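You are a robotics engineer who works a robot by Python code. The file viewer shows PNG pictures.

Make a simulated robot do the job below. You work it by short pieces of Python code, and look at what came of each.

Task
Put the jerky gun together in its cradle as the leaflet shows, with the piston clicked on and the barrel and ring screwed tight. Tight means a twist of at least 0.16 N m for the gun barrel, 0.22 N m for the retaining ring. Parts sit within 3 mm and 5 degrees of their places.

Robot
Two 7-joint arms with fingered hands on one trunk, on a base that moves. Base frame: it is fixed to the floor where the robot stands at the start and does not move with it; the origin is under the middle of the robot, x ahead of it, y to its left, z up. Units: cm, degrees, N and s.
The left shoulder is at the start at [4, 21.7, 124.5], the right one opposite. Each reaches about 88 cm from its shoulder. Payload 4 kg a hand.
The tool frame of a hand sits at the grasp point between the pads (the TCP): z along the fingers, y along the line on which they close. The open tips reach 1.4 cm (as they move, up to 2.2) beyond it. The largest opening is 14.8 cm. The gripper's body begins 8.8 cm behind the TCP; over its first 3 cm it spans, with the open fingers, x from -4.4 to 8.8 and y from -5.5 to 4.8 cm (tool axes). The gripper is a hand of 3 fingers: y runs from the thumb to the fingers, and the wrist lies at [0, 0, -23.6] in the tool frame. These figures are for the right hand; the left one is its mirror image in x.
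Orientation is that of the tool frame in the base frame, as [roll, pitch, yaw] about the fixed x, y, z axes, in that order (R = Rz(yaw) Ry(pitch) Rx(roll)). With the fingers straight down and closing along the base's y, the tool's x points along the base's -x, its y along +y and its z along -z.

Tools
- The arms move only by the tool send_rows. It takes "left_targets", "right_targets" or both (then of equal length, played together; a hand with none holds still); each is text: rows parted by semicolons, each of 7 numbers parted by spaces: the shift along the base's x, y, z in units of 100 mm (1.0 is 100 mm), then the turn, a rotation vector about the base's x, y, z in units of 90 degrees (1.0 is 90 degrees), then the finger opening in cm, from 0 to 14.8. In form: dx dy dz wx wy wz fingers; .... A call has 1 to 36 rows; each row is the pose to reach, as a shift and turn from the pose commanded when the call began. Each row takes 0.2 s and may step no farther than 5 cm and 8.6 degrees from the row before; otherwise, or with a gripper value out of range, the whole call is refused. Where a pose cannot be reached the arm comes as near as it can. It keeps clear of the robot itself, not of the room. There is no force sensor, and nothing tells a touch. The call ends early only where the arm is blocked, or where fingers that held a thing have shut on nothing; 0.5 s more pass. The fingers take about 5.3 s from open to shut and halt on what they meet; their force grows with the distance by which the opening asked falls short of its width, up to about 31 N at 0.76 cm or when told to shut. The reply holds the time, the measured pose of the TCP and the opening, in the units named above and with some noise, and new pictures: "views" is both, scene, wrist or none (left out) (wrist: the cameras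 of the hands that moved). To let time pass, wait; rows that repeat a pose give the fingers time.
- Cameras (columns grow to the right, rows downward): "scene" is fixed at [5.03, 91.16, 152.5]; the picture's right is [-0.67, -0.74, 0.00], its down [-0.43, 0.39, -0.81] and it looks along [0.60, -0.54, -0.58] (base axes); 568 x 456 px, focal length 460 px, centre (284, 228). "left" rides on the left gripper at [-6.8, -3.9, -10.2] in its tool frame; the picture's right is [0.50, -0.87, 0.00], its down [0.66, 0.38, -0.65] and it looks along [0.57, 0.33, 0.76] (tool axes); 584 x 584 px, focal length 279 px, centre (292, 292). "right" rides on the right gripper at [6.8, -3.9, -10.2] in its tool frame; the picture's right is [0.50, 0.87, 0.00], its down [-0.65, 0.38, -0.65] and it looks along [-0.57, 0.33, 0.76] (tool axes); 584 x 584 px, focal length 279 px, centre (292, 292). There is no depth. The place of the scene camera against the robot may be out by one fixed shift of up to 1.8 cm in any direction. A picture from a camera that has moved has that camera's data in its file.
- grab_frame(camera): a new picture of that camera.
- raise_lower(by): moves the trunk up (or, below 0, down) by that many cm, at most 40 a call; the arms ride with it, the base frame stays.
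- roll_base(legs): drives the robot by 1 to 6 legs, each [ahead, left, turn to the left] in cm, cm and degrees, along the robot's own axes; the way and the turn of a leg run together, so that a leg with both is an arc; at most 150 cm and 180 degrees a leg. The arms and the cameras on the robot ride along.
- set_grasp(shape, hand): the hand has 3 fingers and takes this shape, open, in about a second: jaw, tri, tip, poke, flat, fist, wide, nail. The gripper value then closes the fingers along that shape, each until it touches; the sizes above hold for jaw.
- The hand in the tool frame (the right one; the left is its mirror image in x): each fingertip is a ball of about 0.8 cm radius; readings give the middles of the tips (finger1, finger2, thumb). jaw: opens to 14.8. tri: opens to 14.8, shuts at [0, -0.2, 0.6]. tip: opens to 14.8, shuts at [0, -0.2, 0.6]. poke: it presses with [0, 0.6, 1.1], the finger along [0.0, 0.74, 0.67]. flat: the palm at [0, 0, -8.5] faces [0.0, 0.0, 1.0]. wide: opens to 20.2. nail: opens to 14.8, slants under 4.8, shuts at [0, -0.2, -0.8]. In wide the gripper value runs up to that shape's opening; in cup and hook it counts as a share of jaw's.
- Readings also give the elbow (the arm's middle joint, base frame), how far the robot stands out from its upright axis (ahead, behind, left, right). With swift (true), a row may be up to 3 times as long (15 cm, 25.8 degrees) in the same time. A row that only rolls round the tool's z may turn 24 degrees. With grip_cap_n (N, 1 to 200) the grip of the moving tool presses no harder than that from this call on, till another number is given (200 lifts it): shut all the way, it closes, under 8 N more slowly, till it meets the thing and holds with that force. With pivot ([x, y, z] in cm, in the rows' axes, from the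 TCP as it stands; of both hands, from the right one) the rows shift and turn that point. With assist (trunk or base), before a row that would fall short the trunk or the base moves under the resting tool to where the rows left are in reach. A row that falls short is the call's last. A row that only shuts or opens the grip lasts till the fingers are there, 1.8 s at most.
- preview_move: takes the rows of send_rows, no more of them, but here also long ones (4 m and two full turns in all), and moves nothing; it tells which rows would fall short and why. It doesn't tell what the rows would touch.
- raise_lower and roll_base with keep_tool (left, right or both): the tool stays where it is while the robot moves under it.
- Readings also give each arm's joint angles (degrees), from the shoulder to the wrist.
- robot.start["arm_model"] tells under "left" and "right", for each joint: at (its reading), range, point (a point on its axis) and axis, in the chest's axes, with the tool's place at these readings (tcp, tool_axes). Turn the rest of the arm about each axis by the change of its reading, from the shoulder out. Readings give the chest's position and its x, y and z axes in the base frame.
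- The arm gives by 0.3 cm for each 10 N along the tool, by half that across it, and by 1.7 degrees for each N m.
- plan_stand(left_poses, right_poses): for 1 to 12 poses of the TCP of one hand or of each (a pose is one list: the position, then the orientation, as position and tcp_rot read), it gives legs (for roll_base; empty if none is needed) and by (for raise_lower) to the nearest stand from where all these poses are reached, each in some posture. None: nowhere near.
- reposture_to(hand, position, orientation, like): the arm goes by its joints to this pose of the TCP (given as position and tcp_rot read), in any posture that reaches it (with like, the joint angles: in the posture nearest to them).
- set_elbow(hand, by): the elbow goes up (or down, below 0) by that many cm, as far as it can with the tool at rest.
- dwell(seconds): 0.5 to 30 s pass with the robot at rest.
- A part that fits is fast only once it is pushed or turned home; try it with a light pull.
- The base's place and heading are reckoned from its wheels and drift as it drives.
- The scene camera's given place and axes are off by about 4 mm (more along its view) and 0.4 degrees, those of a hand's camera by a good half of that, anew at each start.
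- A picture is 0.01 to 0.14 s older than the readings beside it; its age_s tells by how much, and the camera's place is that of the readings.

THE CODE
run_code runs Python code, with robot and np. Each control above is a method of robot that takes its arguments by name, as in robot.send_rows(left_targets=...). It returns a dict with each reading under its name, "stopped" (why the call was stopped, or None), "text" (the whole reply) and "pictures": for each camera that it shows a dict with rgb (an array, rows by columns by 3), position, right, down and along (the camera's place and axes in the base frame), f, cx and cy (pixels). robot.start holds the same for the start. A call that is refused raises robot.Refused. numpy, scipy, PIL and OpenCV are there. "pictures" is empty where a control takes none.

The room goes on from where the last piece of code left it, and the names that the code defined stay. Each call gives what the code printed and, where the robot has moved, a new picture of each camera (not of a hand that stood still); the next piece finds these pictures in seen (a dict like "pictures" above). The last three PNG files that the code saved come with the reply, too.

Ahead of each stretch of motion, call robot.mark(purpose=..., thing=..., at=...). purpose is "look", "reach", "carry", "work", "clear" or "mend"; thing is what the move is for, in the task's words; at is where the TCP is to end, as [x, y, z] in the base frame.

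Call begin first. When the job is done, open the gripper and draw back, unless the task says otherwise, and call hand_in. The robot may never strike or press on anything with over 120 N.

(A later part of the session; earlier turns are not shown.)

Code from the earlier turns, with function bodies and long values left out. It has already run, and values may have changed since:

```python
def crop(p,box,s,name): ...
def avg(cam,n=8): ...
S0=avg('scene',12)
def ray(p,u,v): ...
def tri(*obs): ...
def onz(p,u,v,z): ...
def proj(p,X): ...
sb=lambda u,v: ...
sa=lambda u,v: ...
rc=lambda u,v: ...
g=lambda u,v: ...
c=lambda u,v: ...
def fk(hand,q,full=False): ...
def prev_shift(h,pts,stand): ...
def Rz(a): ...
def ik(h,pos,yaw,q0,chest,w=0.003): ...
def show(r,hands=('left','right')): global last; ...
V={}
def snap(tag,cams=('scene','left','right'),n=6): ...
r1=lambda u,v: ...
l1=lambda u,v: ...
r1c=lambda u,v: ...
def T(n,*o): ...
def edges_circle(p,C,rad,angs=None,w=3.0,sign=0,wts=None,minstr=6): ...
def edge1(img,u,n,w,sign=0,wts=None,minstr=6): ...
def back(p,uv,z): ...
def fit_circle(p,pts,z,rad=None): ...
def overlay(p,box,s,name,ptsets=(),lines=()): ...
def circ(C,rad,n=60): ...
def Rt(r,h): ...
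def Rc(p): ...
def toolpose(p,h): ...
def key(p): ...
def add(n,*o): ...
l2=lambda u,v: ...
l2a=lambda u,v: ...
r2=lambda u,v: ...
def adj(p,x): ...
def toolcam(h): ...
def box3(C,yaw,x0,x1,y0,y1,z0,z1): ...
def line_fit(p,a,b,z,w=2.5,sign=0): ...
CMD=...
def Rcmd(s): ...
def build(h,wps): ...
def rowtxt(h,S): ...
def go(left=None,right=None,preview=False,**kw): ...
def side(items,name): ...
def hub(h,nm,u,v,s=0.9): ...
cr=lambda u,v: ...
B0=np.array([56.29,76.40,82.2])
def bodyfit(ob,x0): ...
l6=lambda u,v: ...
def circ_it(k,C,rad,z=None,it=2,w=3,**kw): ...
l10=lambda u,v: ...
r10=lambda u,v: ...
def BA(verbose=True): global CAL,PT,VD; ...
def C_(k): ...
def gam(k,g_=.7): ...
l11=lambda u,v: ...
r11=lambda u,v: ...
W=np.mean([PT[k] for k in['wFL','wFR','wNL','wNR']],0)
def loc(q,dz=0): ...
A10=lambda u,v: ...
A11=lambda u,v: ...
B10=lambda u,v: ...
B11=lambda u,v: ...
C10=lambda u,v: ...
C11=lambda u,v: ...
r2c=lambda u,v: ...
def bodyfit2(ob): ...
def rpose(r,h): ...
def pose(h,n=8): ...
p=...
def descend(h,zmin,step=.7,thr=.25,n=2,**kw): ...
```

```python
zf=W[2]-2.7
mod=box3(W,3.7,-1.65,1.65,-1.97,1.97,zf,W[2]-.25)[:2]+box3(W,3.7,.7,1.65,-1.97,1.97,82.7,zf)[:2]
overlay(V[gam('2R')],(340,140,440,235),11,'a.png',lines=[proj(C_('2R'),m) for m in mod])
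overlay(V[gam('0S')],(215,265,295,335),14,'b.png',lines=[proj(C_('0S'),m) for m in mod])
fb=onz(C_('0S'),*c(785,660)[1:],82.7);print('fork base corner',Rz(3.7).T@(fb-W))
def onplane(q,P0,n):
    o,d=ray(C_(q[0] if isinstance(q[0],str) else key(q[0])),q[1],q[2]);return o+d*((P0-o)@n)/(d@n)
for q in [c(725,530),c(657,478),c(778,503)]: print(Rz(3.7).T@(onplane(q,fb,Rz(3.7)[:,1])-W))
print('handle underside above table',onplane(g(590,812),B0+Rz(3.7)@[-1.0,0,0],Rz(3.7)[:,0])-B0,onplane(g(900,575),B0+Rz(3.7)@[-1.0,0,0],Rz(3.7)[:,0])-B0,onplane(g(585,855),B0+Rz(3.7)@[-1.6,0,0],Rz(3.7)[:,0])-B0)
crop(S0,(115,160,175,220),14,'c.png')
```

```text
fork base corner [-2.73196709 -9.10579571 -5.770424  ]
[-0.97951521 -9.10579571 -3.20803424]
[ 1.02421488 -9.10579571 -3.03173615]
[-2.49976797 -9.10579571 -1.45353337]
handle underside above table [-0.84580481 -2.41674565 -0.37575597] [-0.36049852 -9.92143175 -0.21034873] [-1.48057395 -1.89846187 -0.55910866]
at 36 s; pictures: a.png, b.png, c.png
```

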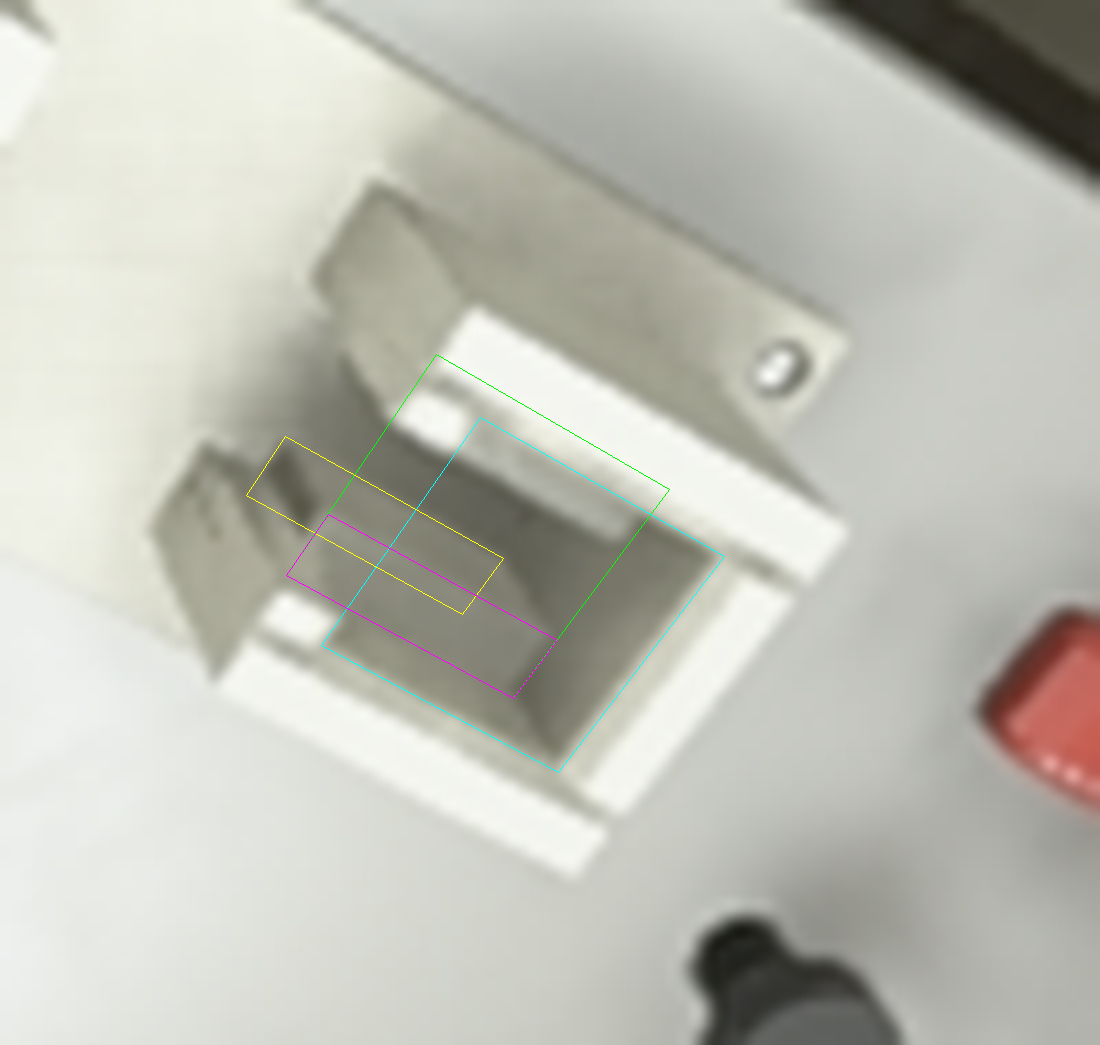

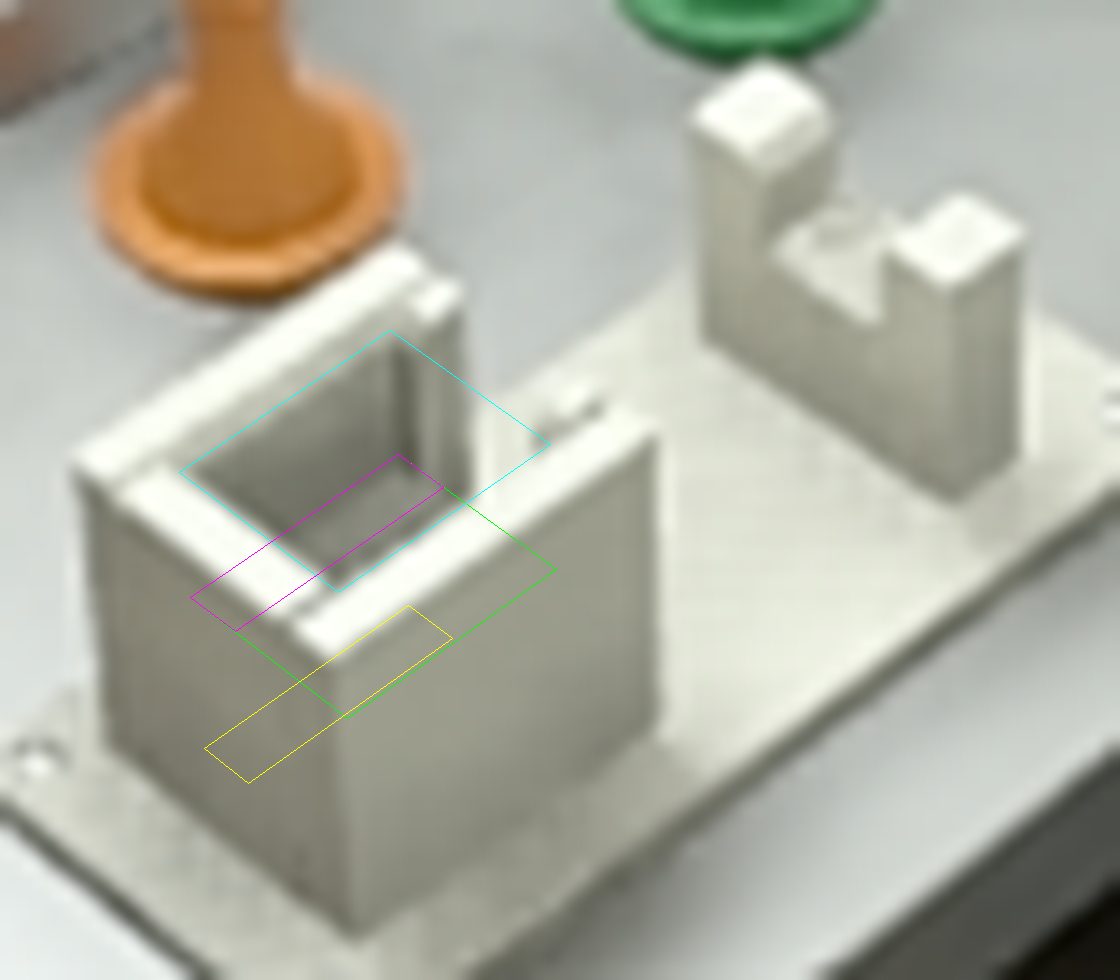

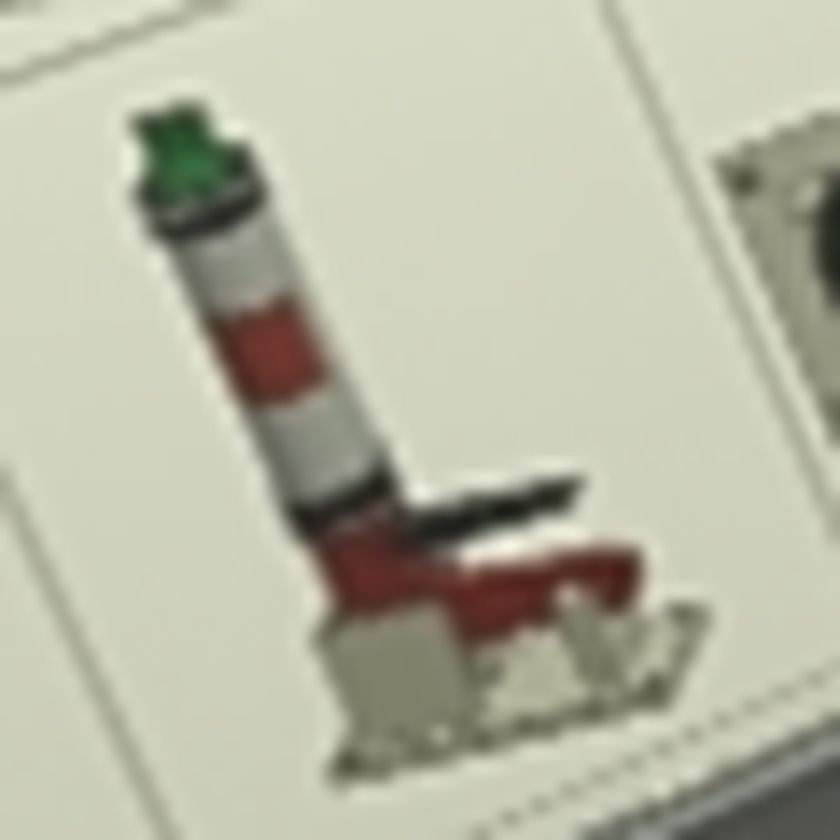

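```python
robot.mark(purpose='clear',thing='gun body',at=[59.2,54.1,97.5])
go(left=[dict(z=94.85,n=2),dict(w=5.6,n=4),dict(z=97.5,w=6,tilt=[0,0],n=2)])
snap('16')
robot.mark(purpose='reach',thing='rod',at=[79.75,77.85,100.3])
go(left=[dict(p=[61,56.2,100.5],yaw=66,n=2),dict(p=[74,71.2,102],yaw=77,n=6),dict(p=[75.6,73.1,101.6],yaw=79,n=2)]);pose('left');snap('17')
side([('16L',(200,80,460,330),3),('17S',(210,250,300,345),8)],'a.png')
crop(V['17L'],(200,0,400,330),3.5,'b.png')
crop(V['17R'],(290,100,470,290),6,'c.png')
```

```text
t 38.2 stopped None
left [59.08, 54.17, 97.57] [179.9, 0.0, -116.5] w 5.91 q [95.3, 42.2, -104.0, 128.8, -122.3, 95.2, 31.3] tips [[-3.29, 1.92, 0.65], [3.25, 1.89, 0.62], [-0.05, -3.87, 0.53]]
t 40.7 stopped None
left [75.48, 73.14, 101.75] [179.8, 0.1, -100.9] w 5.91 q [101.6, 50.5, -107.7, 84.5, -112.3, 98.8, -8.8] tips [[-3.29, 1.92, 0.65], [3.25, 1.89, 0.62], [-0.05, -3.87, 0.53]]
left 2 at [ 75.454  73.157 101.637] tilt [0.09 0.19] yaw 79.08 | err [-0.146  0.057  0.037] [0.09 0.19] 0.08
at 41 s; pictures: scene, left, a.png, b.png, c.png
```

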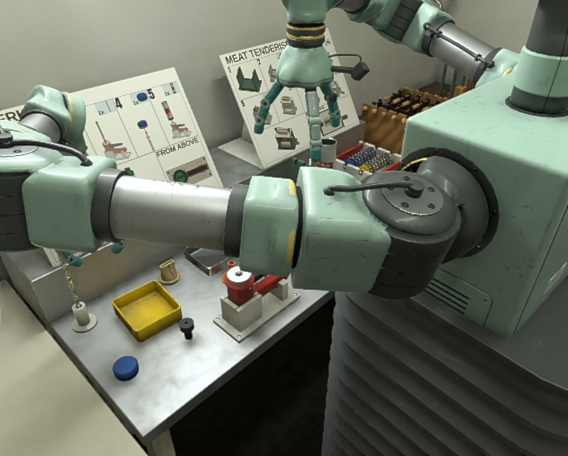

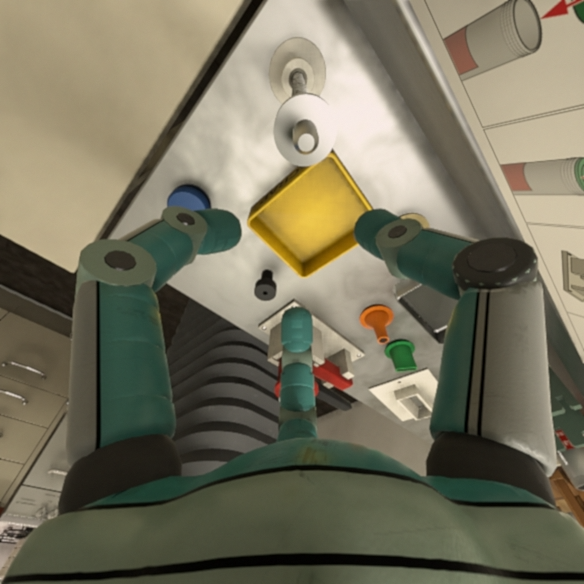

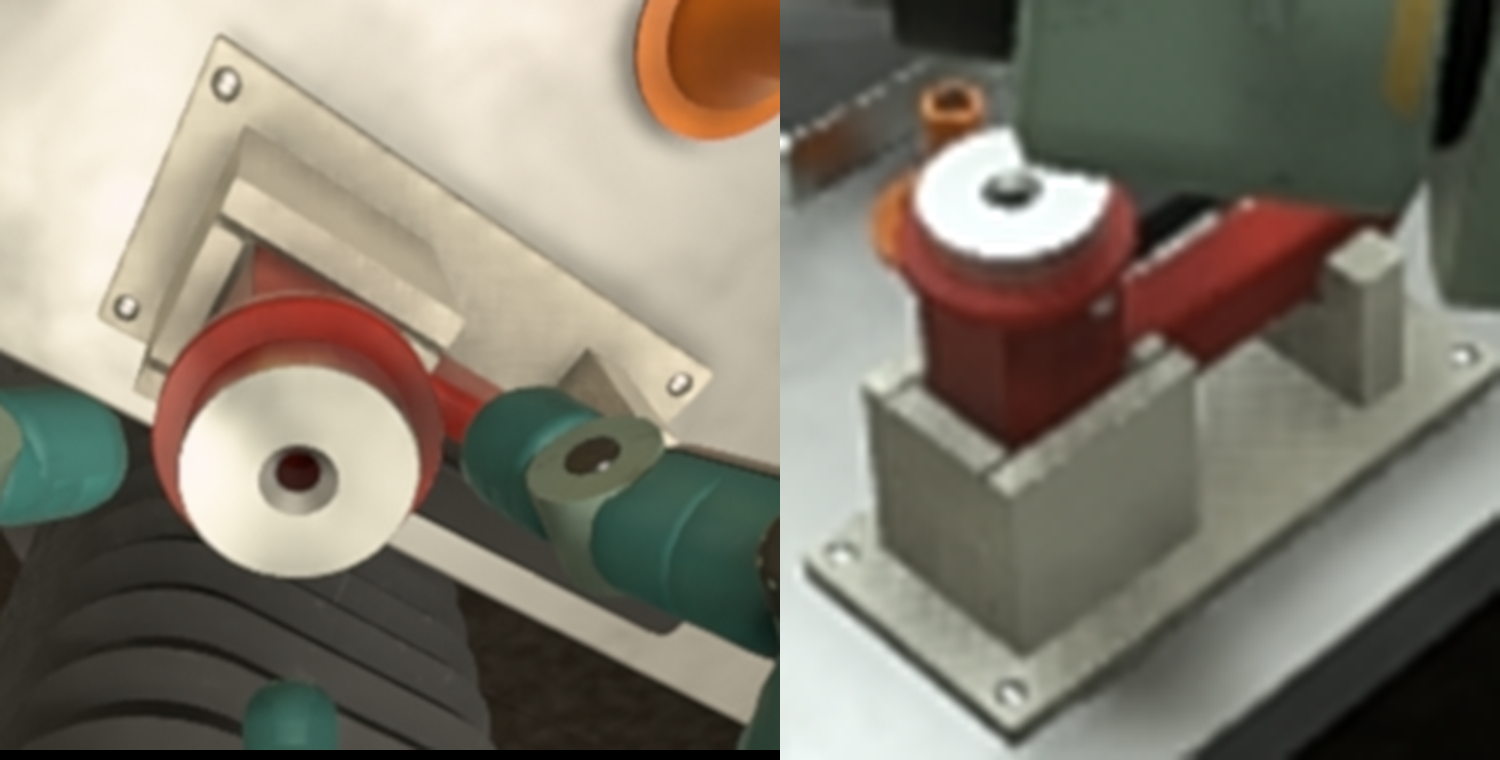

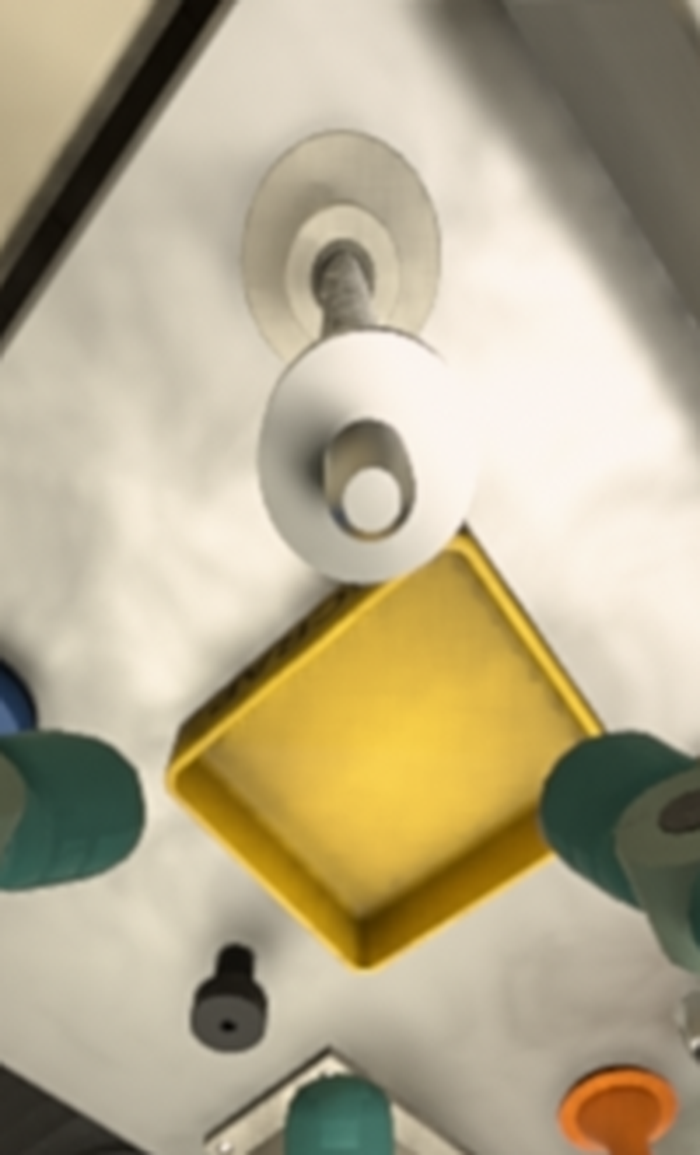

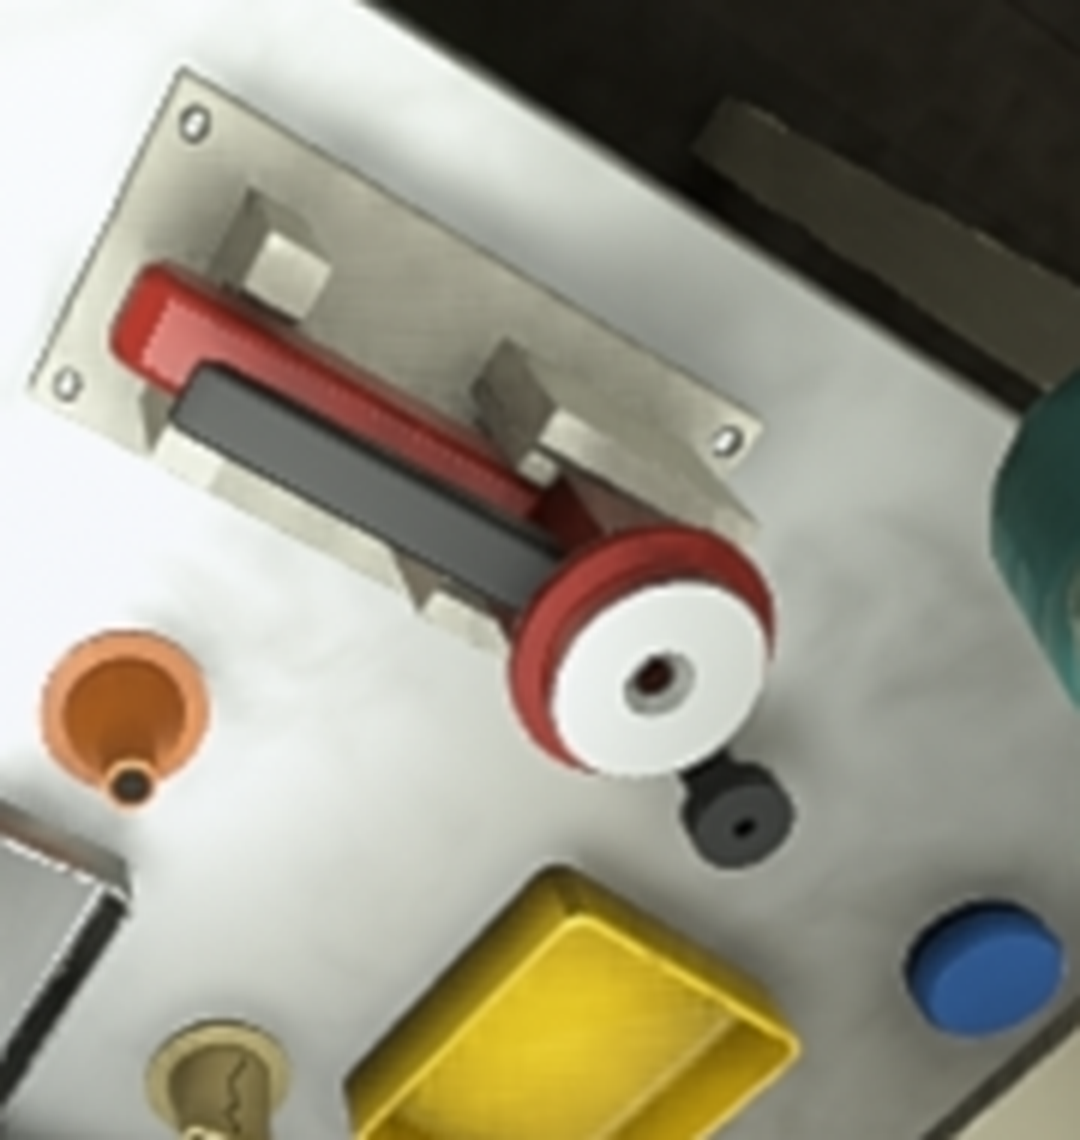

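```python
l16=lambda u,v:('16L',200+u/3,80+v/3);l17=lambda u,v:('17L',200+u/3.5,v/3.5);r17=lambda u,v:('17R',290+u/6,100+v/6)
add('screwD',l16(227,84));add('screwA',l16(126,307),r17(726,440));add('screwC',l16(679,383),r17(67,383));add('screwB',r17(195,123));add('wFL',l16(237,178))
add('knob',r17(743,827),l17(228,1025));add('orange',r17(130,785))
def ccent(k,u,v,z,rad,**kw):
    e,f=circ_it(k,onz(C_(k),u,v,z),rad,**kw);print(k,f);return (k,*proj(C_(k),[f[0][0],f[0][1],z]))
add('hole',ccent(*l16(299,481),94.5,2.2),ccent(*r17(660,682),94.5,2.2,sign=-1,wts=[0,.7,.7],w=2),('17S',210+(1013-780)/8,250+190/8))
add('rodcol',ccent(*l17(367,465),103.9,.9,w=5,minstr=3));add('rodst',l17(343,275))
add('rodtip',l17(372,500),(S0,35+150/9,220+103/9),r1c(74,472))
BA()
```

```text
16L (array([59.112, 54.074,  2.197]), 0.005, 60)
17R (array([59.247, 54.059,  2.191]), 0.012, 60)
17L (array([79.639, 77.901,  0.809]), 0.006, 52)
cost 56.144770470346785 377 195 {'L': array([-0.26,  0.1 , -0.3 ,  0.  , -0.11,  0.2 ]), 'R': array([ 0.14, -0.1 ,  0.04, -0.  , -0.14, -0.48]), 'S': array([-1.3 ,  0.29,  1.02, -0.17,  0.66,  0.04])} sd [0.03 0.1  0.11 0.1  0.1  0.08 0.03 0.1  0.11 0.1  0.09 0.08] base [-0.1  -0.35  0.22]
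barrel [82.42  5.49 97.66] [0.2  0.13 0.22]
green [69.04 38.59 86.31] [0.06 0.06 0.16]
gscrew [75.12 11.72 82.86] [0.13 0.12 0.24]
hole [59.15 54.09 94.48] [0.04 0.04 0.15]
knob [62.92 64.37 85.74] [0.04 0.04 0.15]
lid1 [56.78 13.28 82.21] [0.14 0.11 0.22]
lid2 [68.58 12.36 82.24] [0.15 0.11 0.23]
orange [70.06 48.17 86.95] [0.05 0.04 0.16]
pis0 [63.56 77.04 83.15] [0.06 0.06 0.19]
ring [66.11  5.33 83.67] [0.17 0.12 0.26]
rodcol [ 79.68  77.91 103.81] [0.06 0.06 0.16]
rodst [79.79 77.92 86.77] [0.06 0.06 0.19]
rodtip [ 79.66  77.89 104.65] [0.06 0.06 0.17]
screwA [55.68 57.6  82.76] [0.05 0.05 0.16]
screwB [56.71 41.58 82.75] [0.05 0.05 0.18]
screwC [63.1  41.98 82.78] [0.05 0.05 0.16]
screwD [62.07 58.01 82.73] [0.05 0.05 0.17]
spig0 [56.24 76.46 90.58] [0.05 0.05 0.17]
spig10 [59.1  54.03 97.97] [0.05 0.04 0.15]
spig11 [59.02 54.19 97.3 ] [0.04 0.04 0.15]
spig6 [56.93 77.34 90.62] [0.07 0.06 0.17]
wFL [61.62 57.17 88.58] [0.04 0.04 0.16]
wFR [61.96 51.21 88.4 ] [0.04 0.04 0.16]
wNL [56.27 56.85 88.52] [0.04 0.04 0.15]
wNLb [56.25 56.75 82.86] [0.05 0.05 0.16]
wNR [56.65 50.87 88.44] [0.05 0.06 0.18]
big [('gscrew', '0R', array([ 0.4, -0.9]))]
at 41 s; pictures: none, as the robot has not moved
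```

```python
go(left=[dict(p=[79.3,77.3,100.45],w=4,n=5),dict(p=[79.81,77.87,100.3],tilt=[-.05,-.15],w=3,n=2),dict(w=1.6,n=4)],grip_cap_n=10);pose('left');snap('18')
crop(V['18L'],(180,80,420,420),3,'a.png')
```

```text
t 44.7 stopped None
left [79.73, 77.82, 100.39] [179.8, 0.1, -100.9] w 1.54 q [98.7, 46.4, -108.5, 65.7, -109.5, 97.8, -23.1] tips [[-1.4, 0.82, 0.59], [1.44, 0.85, 0.71], [0.07, -1.59, 0.58]]
left 2 at [ 79.735  77.889 100.32 ] tilt [0.13 0.21] yaw 79.08 | err [-0.075  0.019  0.02 ] [0.18 0.36] 0.08
at 45 s; pictures: scene, left, a.png
```

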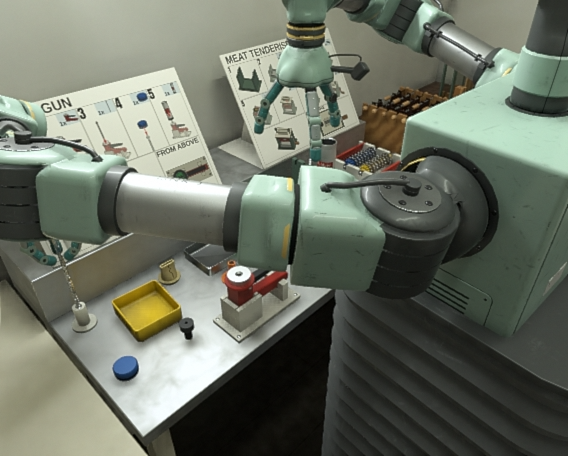

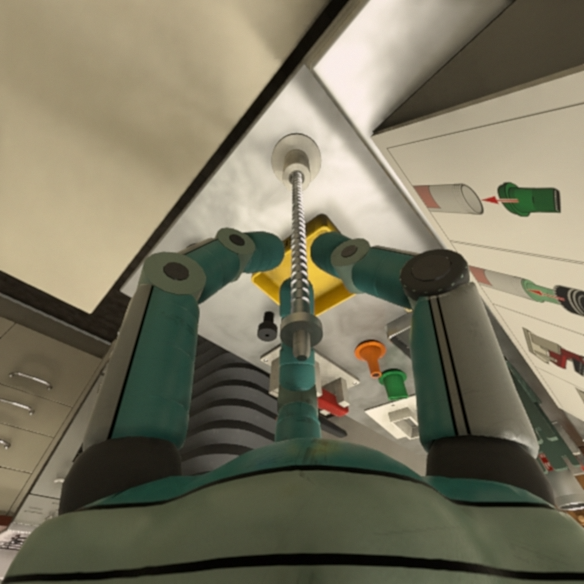

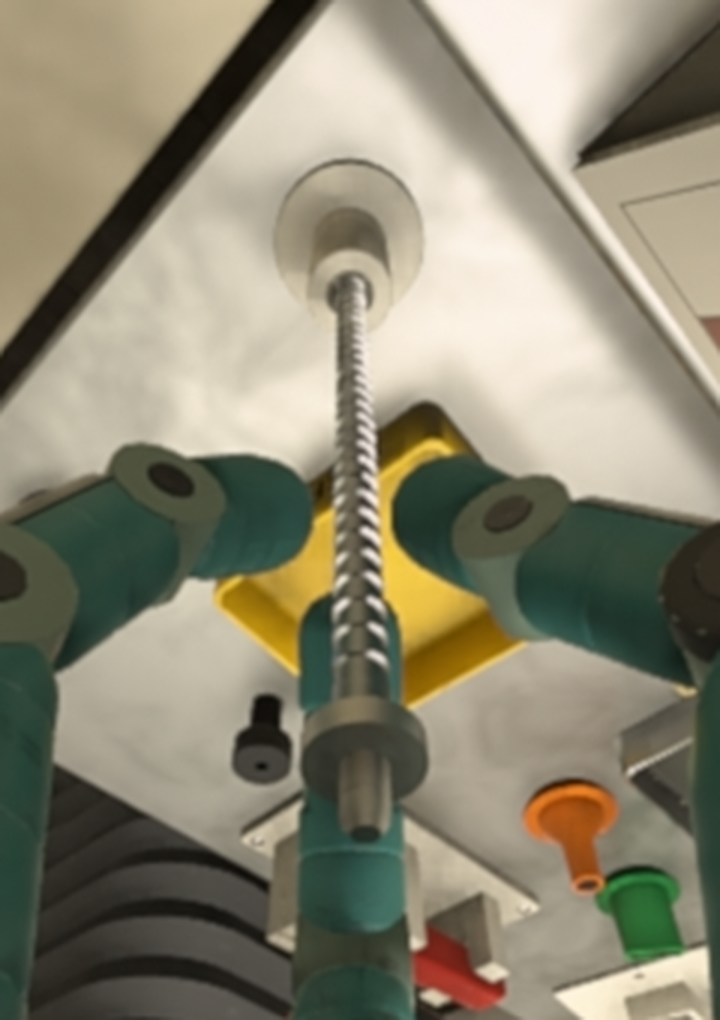

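```python
go(left=[dict(w=0,n=5),dict(n=1)],grip_cap_n=10);snap('19',('left',))
ft=np.array(last['left_fingertips']);print(np.linalg.norm(ft[:,:2],axis=1))
if .35<last['left_width']<.9 and np.ptp(np.linalg.norm(ft[:,:2],axis=1))<.4:
    robot.mark(purpose='carry',thing='rod',at=[59.15,54.09,101])
    go(left=[dict(d=[0,0,1],n=2),dict(d=[0,0,5.5],n=5)]);pose('left')
snap('20')
side([('19L',(220,100,380,400),3.5),('20L',(220,100,380,400),3.5)],'a.png')
side([('18S',(20,220,120,345),7),('20S',(20,220,120,345),7)],'b.png')
side([('18R',(370,280,470,450),6),('20R',(370,280,470,450),6)],'c.png')
```

```text
t 46.9 stopped None
left [79.73, 77.82, 100.36] [179.8, 0.1, -100.9] w 0.91 q [98.7, 46.4, -108.5, 65.7, -109.5, 97.8, -23.1] tips [[-0.79, 0.39, 0.38], [0.77, 0.41, 0.41], [-0.02, -1.03, 0.54]]
[0.88102213 0.87235314 1.03019416]
at 47 s; pictures: scene, left, a.png, b.png, c.png
```

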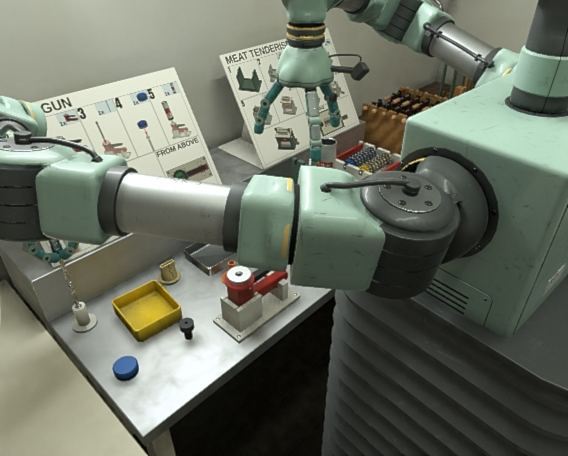

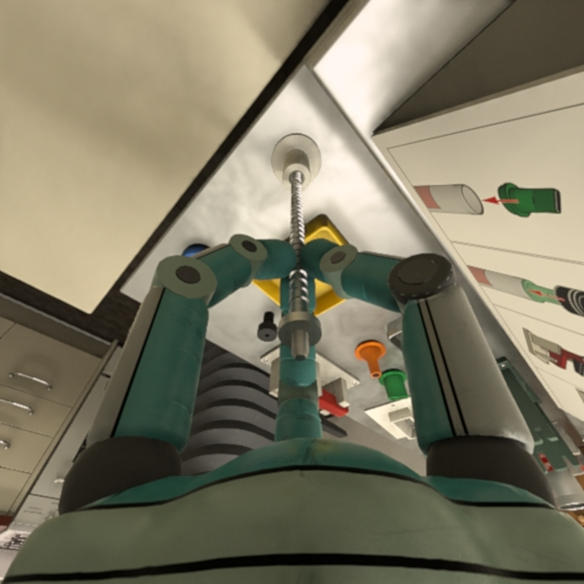

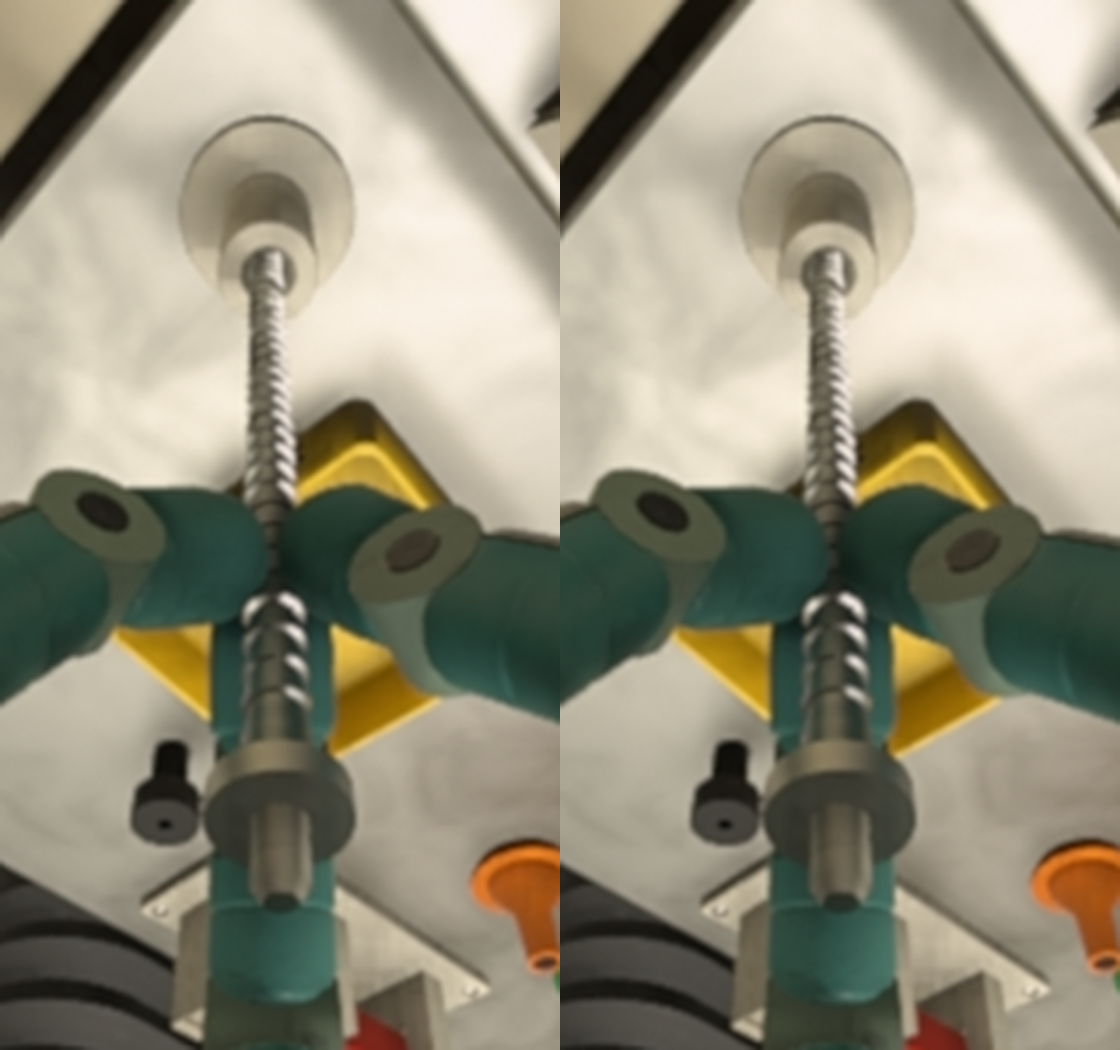

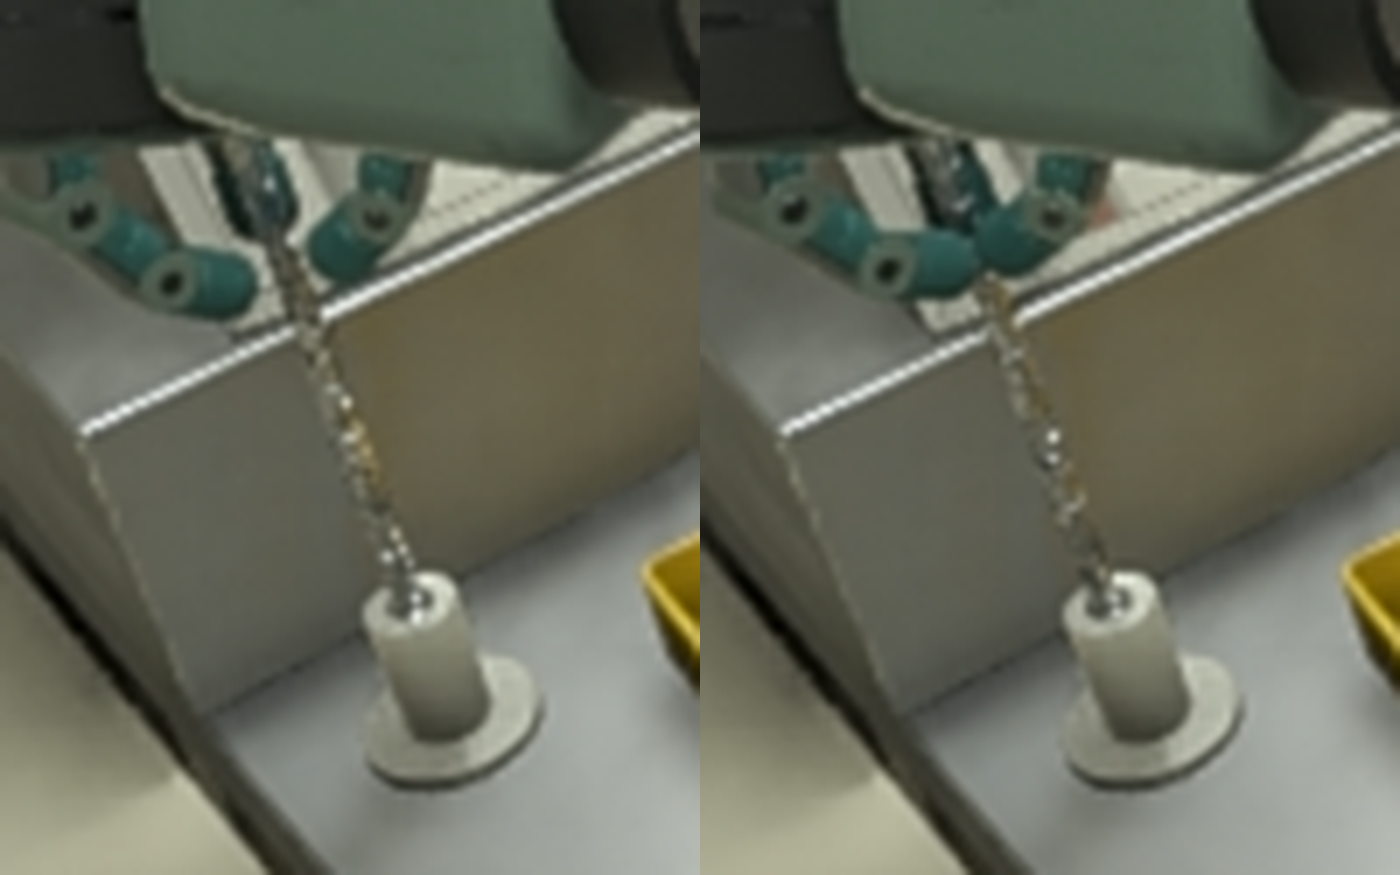

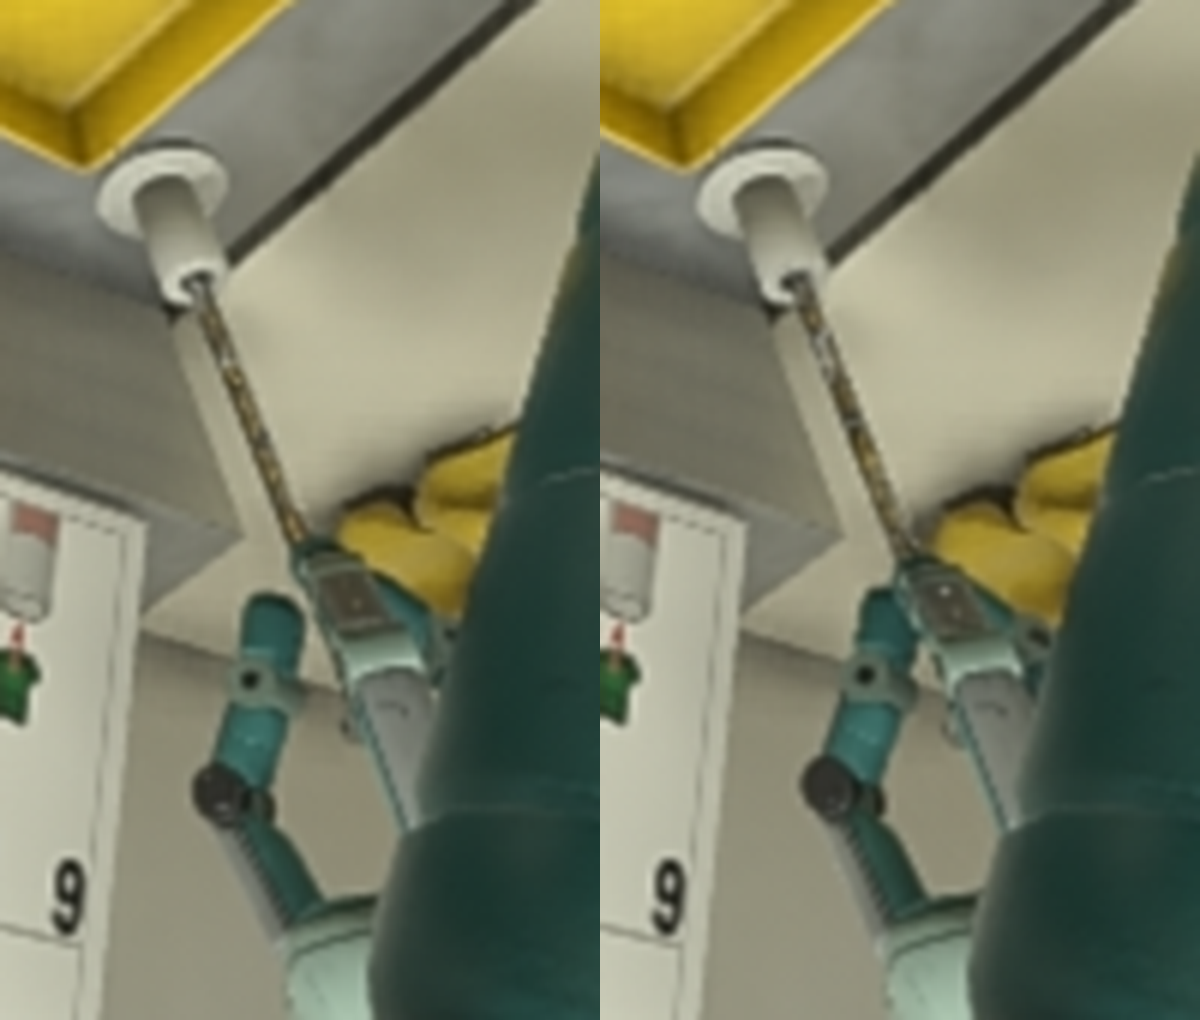

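```python
robot.mark(purpose='carry',thing='rod',at=[59.15,54.09,101])
go(left=[dict(d=[0,0,.6],n=2),dict(d=[0,0,1.9],n=3)]);snap('21')
df=np.abs(V['21S']['rgb'][315:335,68:102]-V['20S']['rgb'][315:335,68:102]).mean();print(df)
if df<4:
    go(left=[dict(d=[0,0,4],n=5)]);pose('left');snap('21')
side([('20L',(220,100,380,400),3.5),('21L',(220,100,380,400),3.5)],'a.png')
side([('20S',(20,220,120,345),7),('21S',(20,220,120,345),7)],'b.png')
side([('20R',(370,280,470,450),6),('21R',(370,280,470,450),6)],'c.png')
```

```text
t 48.4 stopped None
left [79.72, 78.04, 102.94] [179.8, 0.1, -100.9] w 0.91 q [101.8, 46.5, -109.2, 66.0, -109.7, 100.8, -24.4] tips [[-0.79, 0.39, 0.38], [0.77, 0.41, 0.41], [-0.02, -1.03, 0.54]]
1.638888888888889
t 49.8 stopped None
left [79.71, 78.05, 106.99] [179.8, 0.1, -101.0] w 0.91 q [106.4, 45.7, -110.4, 64.7, -109.8, 105.7, -27.6] tips [[-0.79, 0.39, 0.38], [0.77, 0.41, 0.41], [-0.02, -1.03, 0.54]]
left 2 at [ 79.707  78.012 106.91 ] tilt [0.09 0.17] yaw 79.03 | err [-0.103  0.142  0.11 ] [0.14 0.32] 0.03
at 50 s; pictures: scene, left, a.png, b.png, c.png
```

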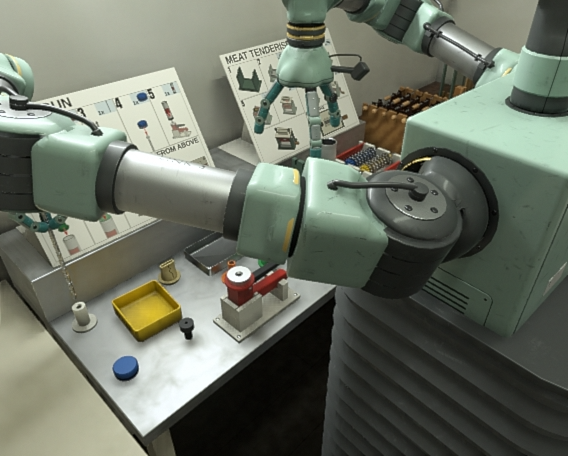

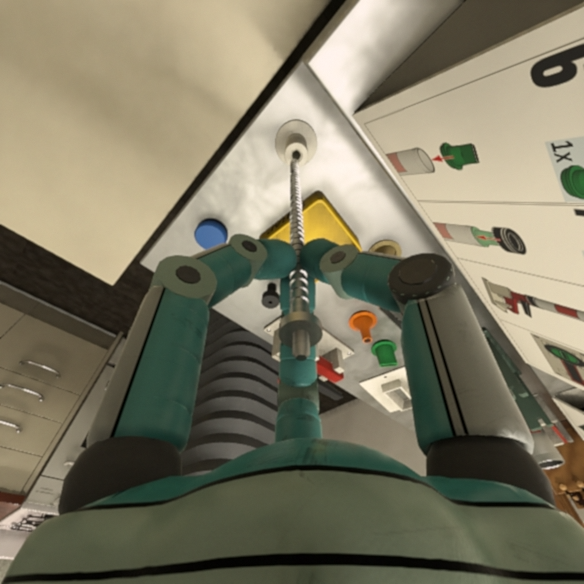

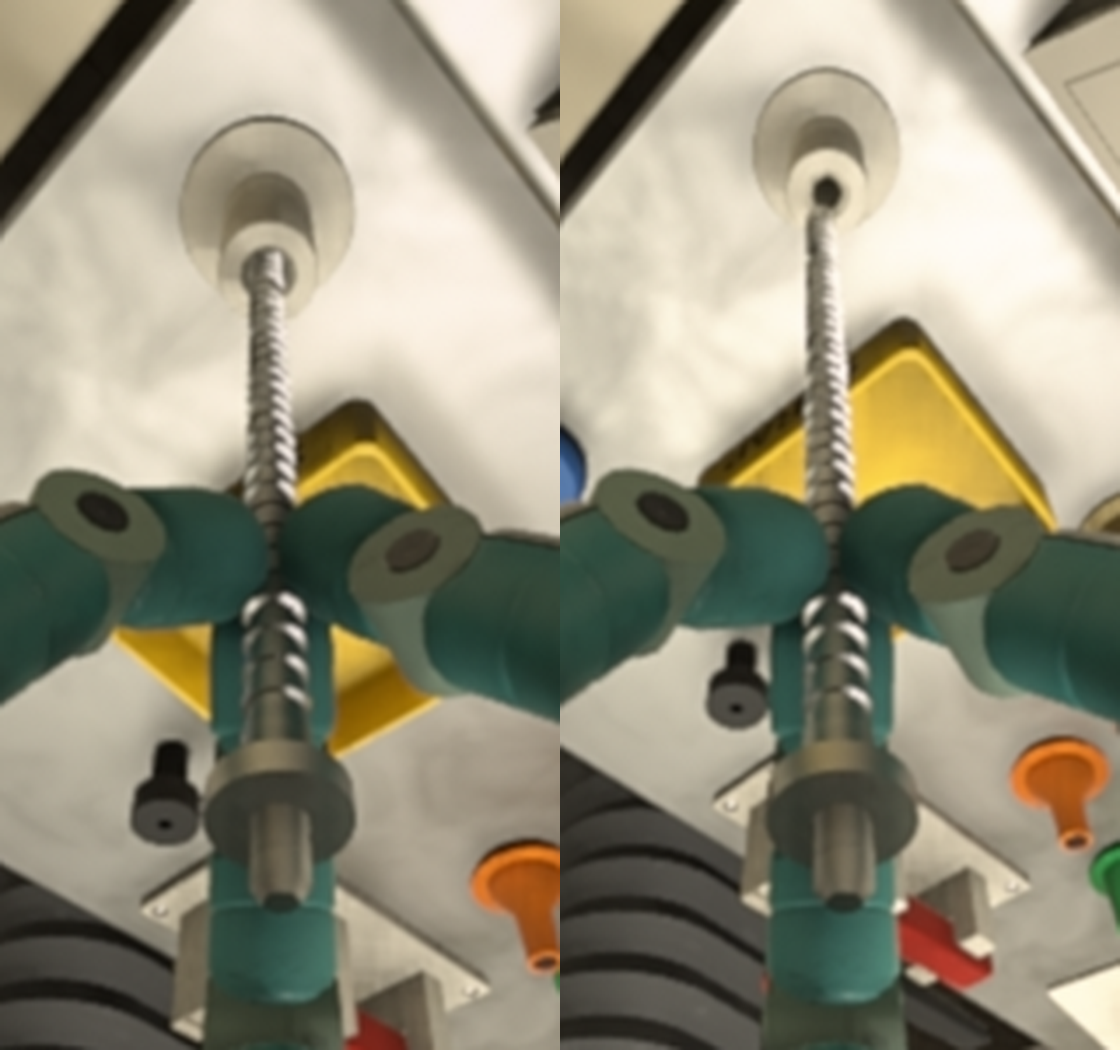

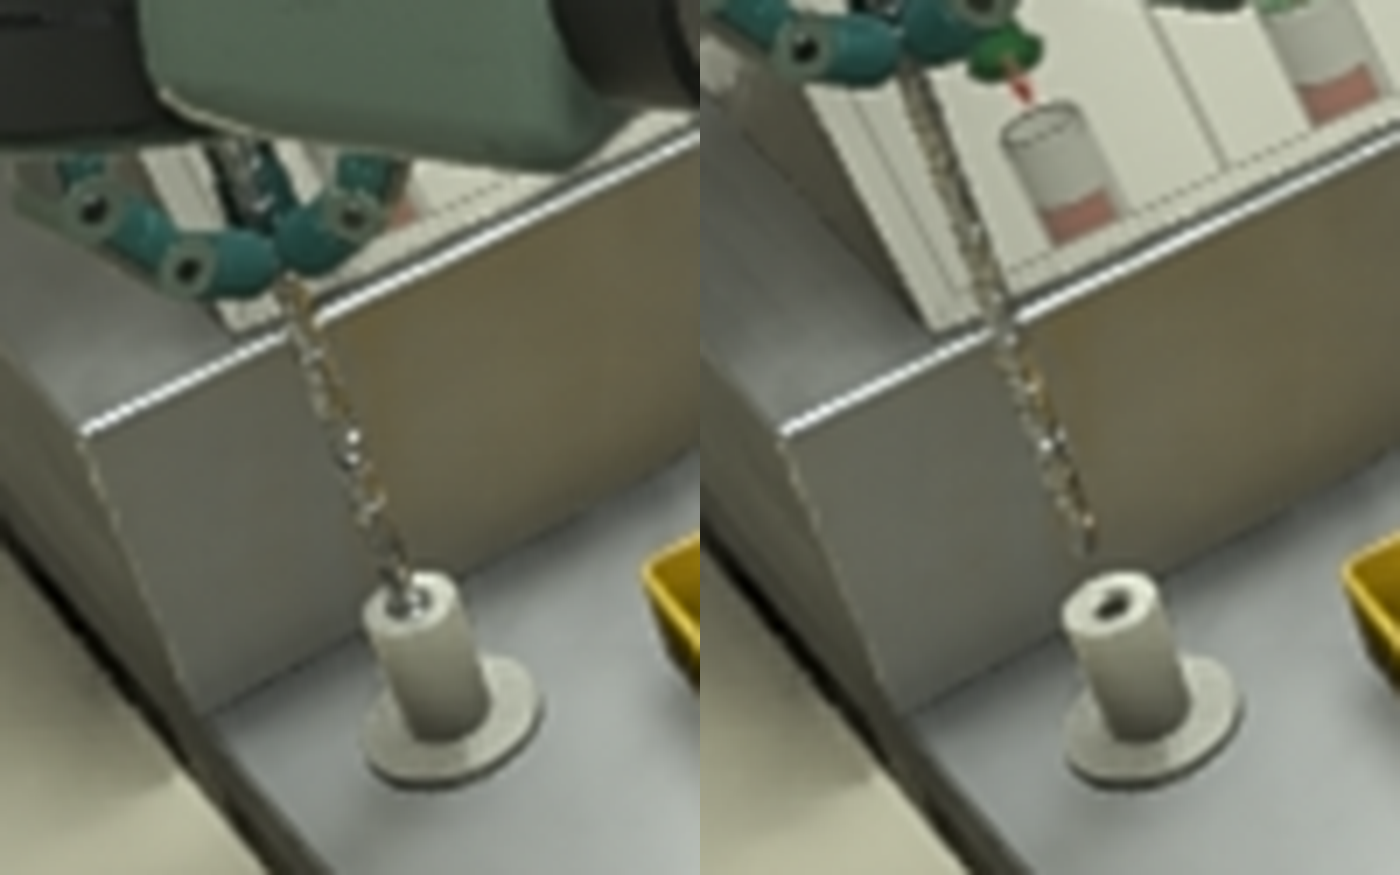

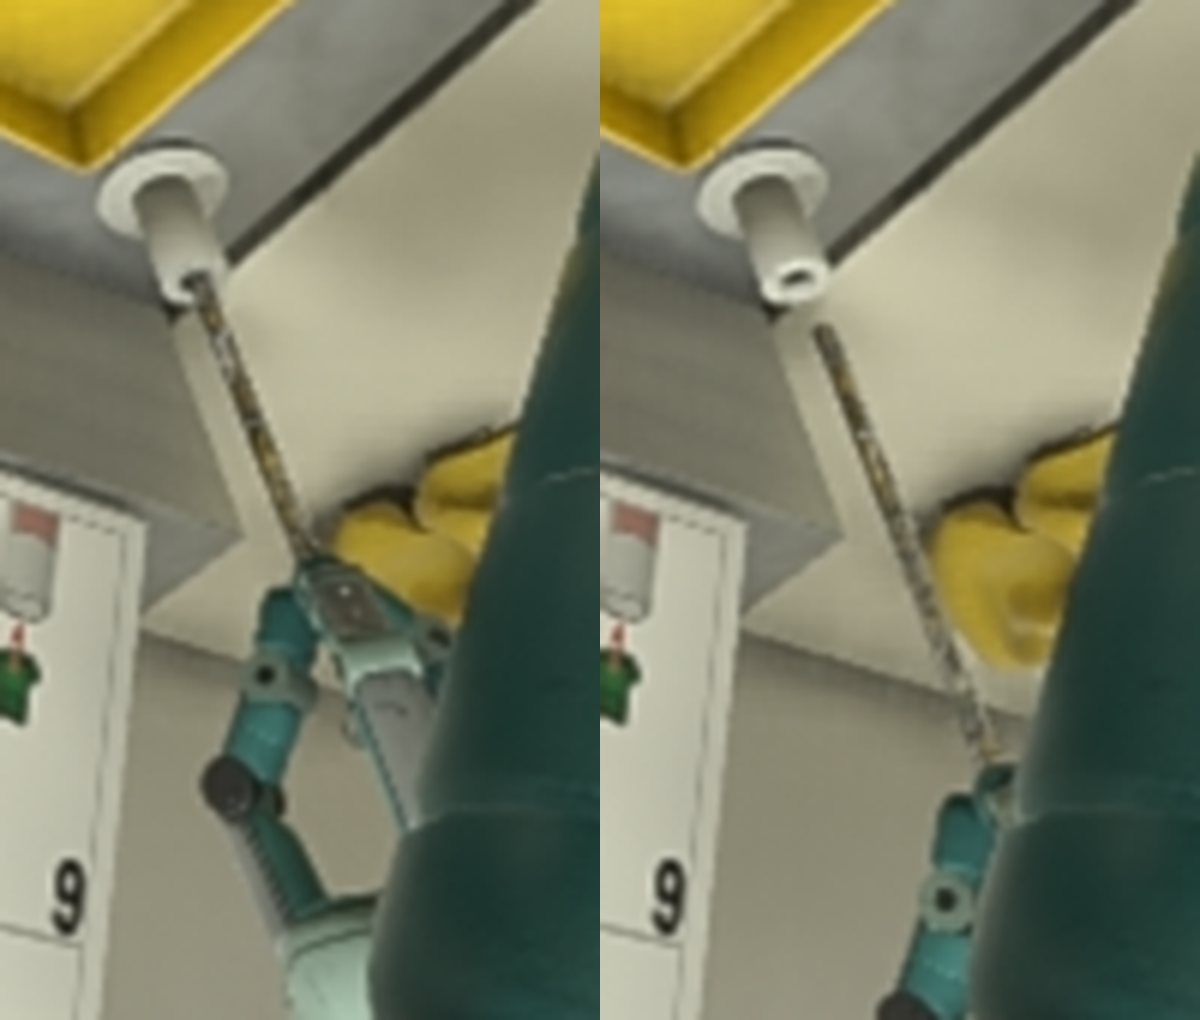

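```python
e=tri((C_('21L'),220+(822-560)/3.5,100+217/3.5),(C_('21S'),20+(1088-700)/7,220+553/7),(C_('21R'),370+222/6,280+327/6));print(e)
wp=[dict(p=[78.5,76.4,110],n=2),dict(p=[73,70,113.8],n=3),dict(p=[61,56.2,114.5],n=6),dict(p=[59.25,54.0,113.6],n=3)]
go(left=wp,preview=True)
go(left=wp);pose('left');snap('22')
side([('22L',(240,110,350,250),7),('22S',(210,235,280,315),10)],'a.png')
crop(V['22R'],(350,160,470,300),7,'b.png')
```

```text
(array([79.57, 78.01, 88.98]), [0.08, 0.1, 0.08])
14 rows every row is in reach
left fingertips at the last pose, as now bent (base frame): [[58.9, 55.0, 113.3], [58.6, 53.4, 113.3], [60.2, 53.9, 113.2]]
t 53.5 stopped None
left [59.13, 54.22, 113.75] [179.8, 0.1, -100.9] w 0.91 q [113.7, 42.1, -93.6, 124.0, -104.5, 110.5, 34.8] tips [[-0.79, 0.39, 0.38], [0.77, 0.41, 0.41], [-0.02, -1.03, 0.54]]
left 2 at [ 59.135  54.204 113.713] tilt [0.09 0.2 ] yaw 79.06 | err [-0.115  0.204  0.113] [0.14 0.35] 0.06
at 54 s; pictures: scene, left, a.png, b.png
```

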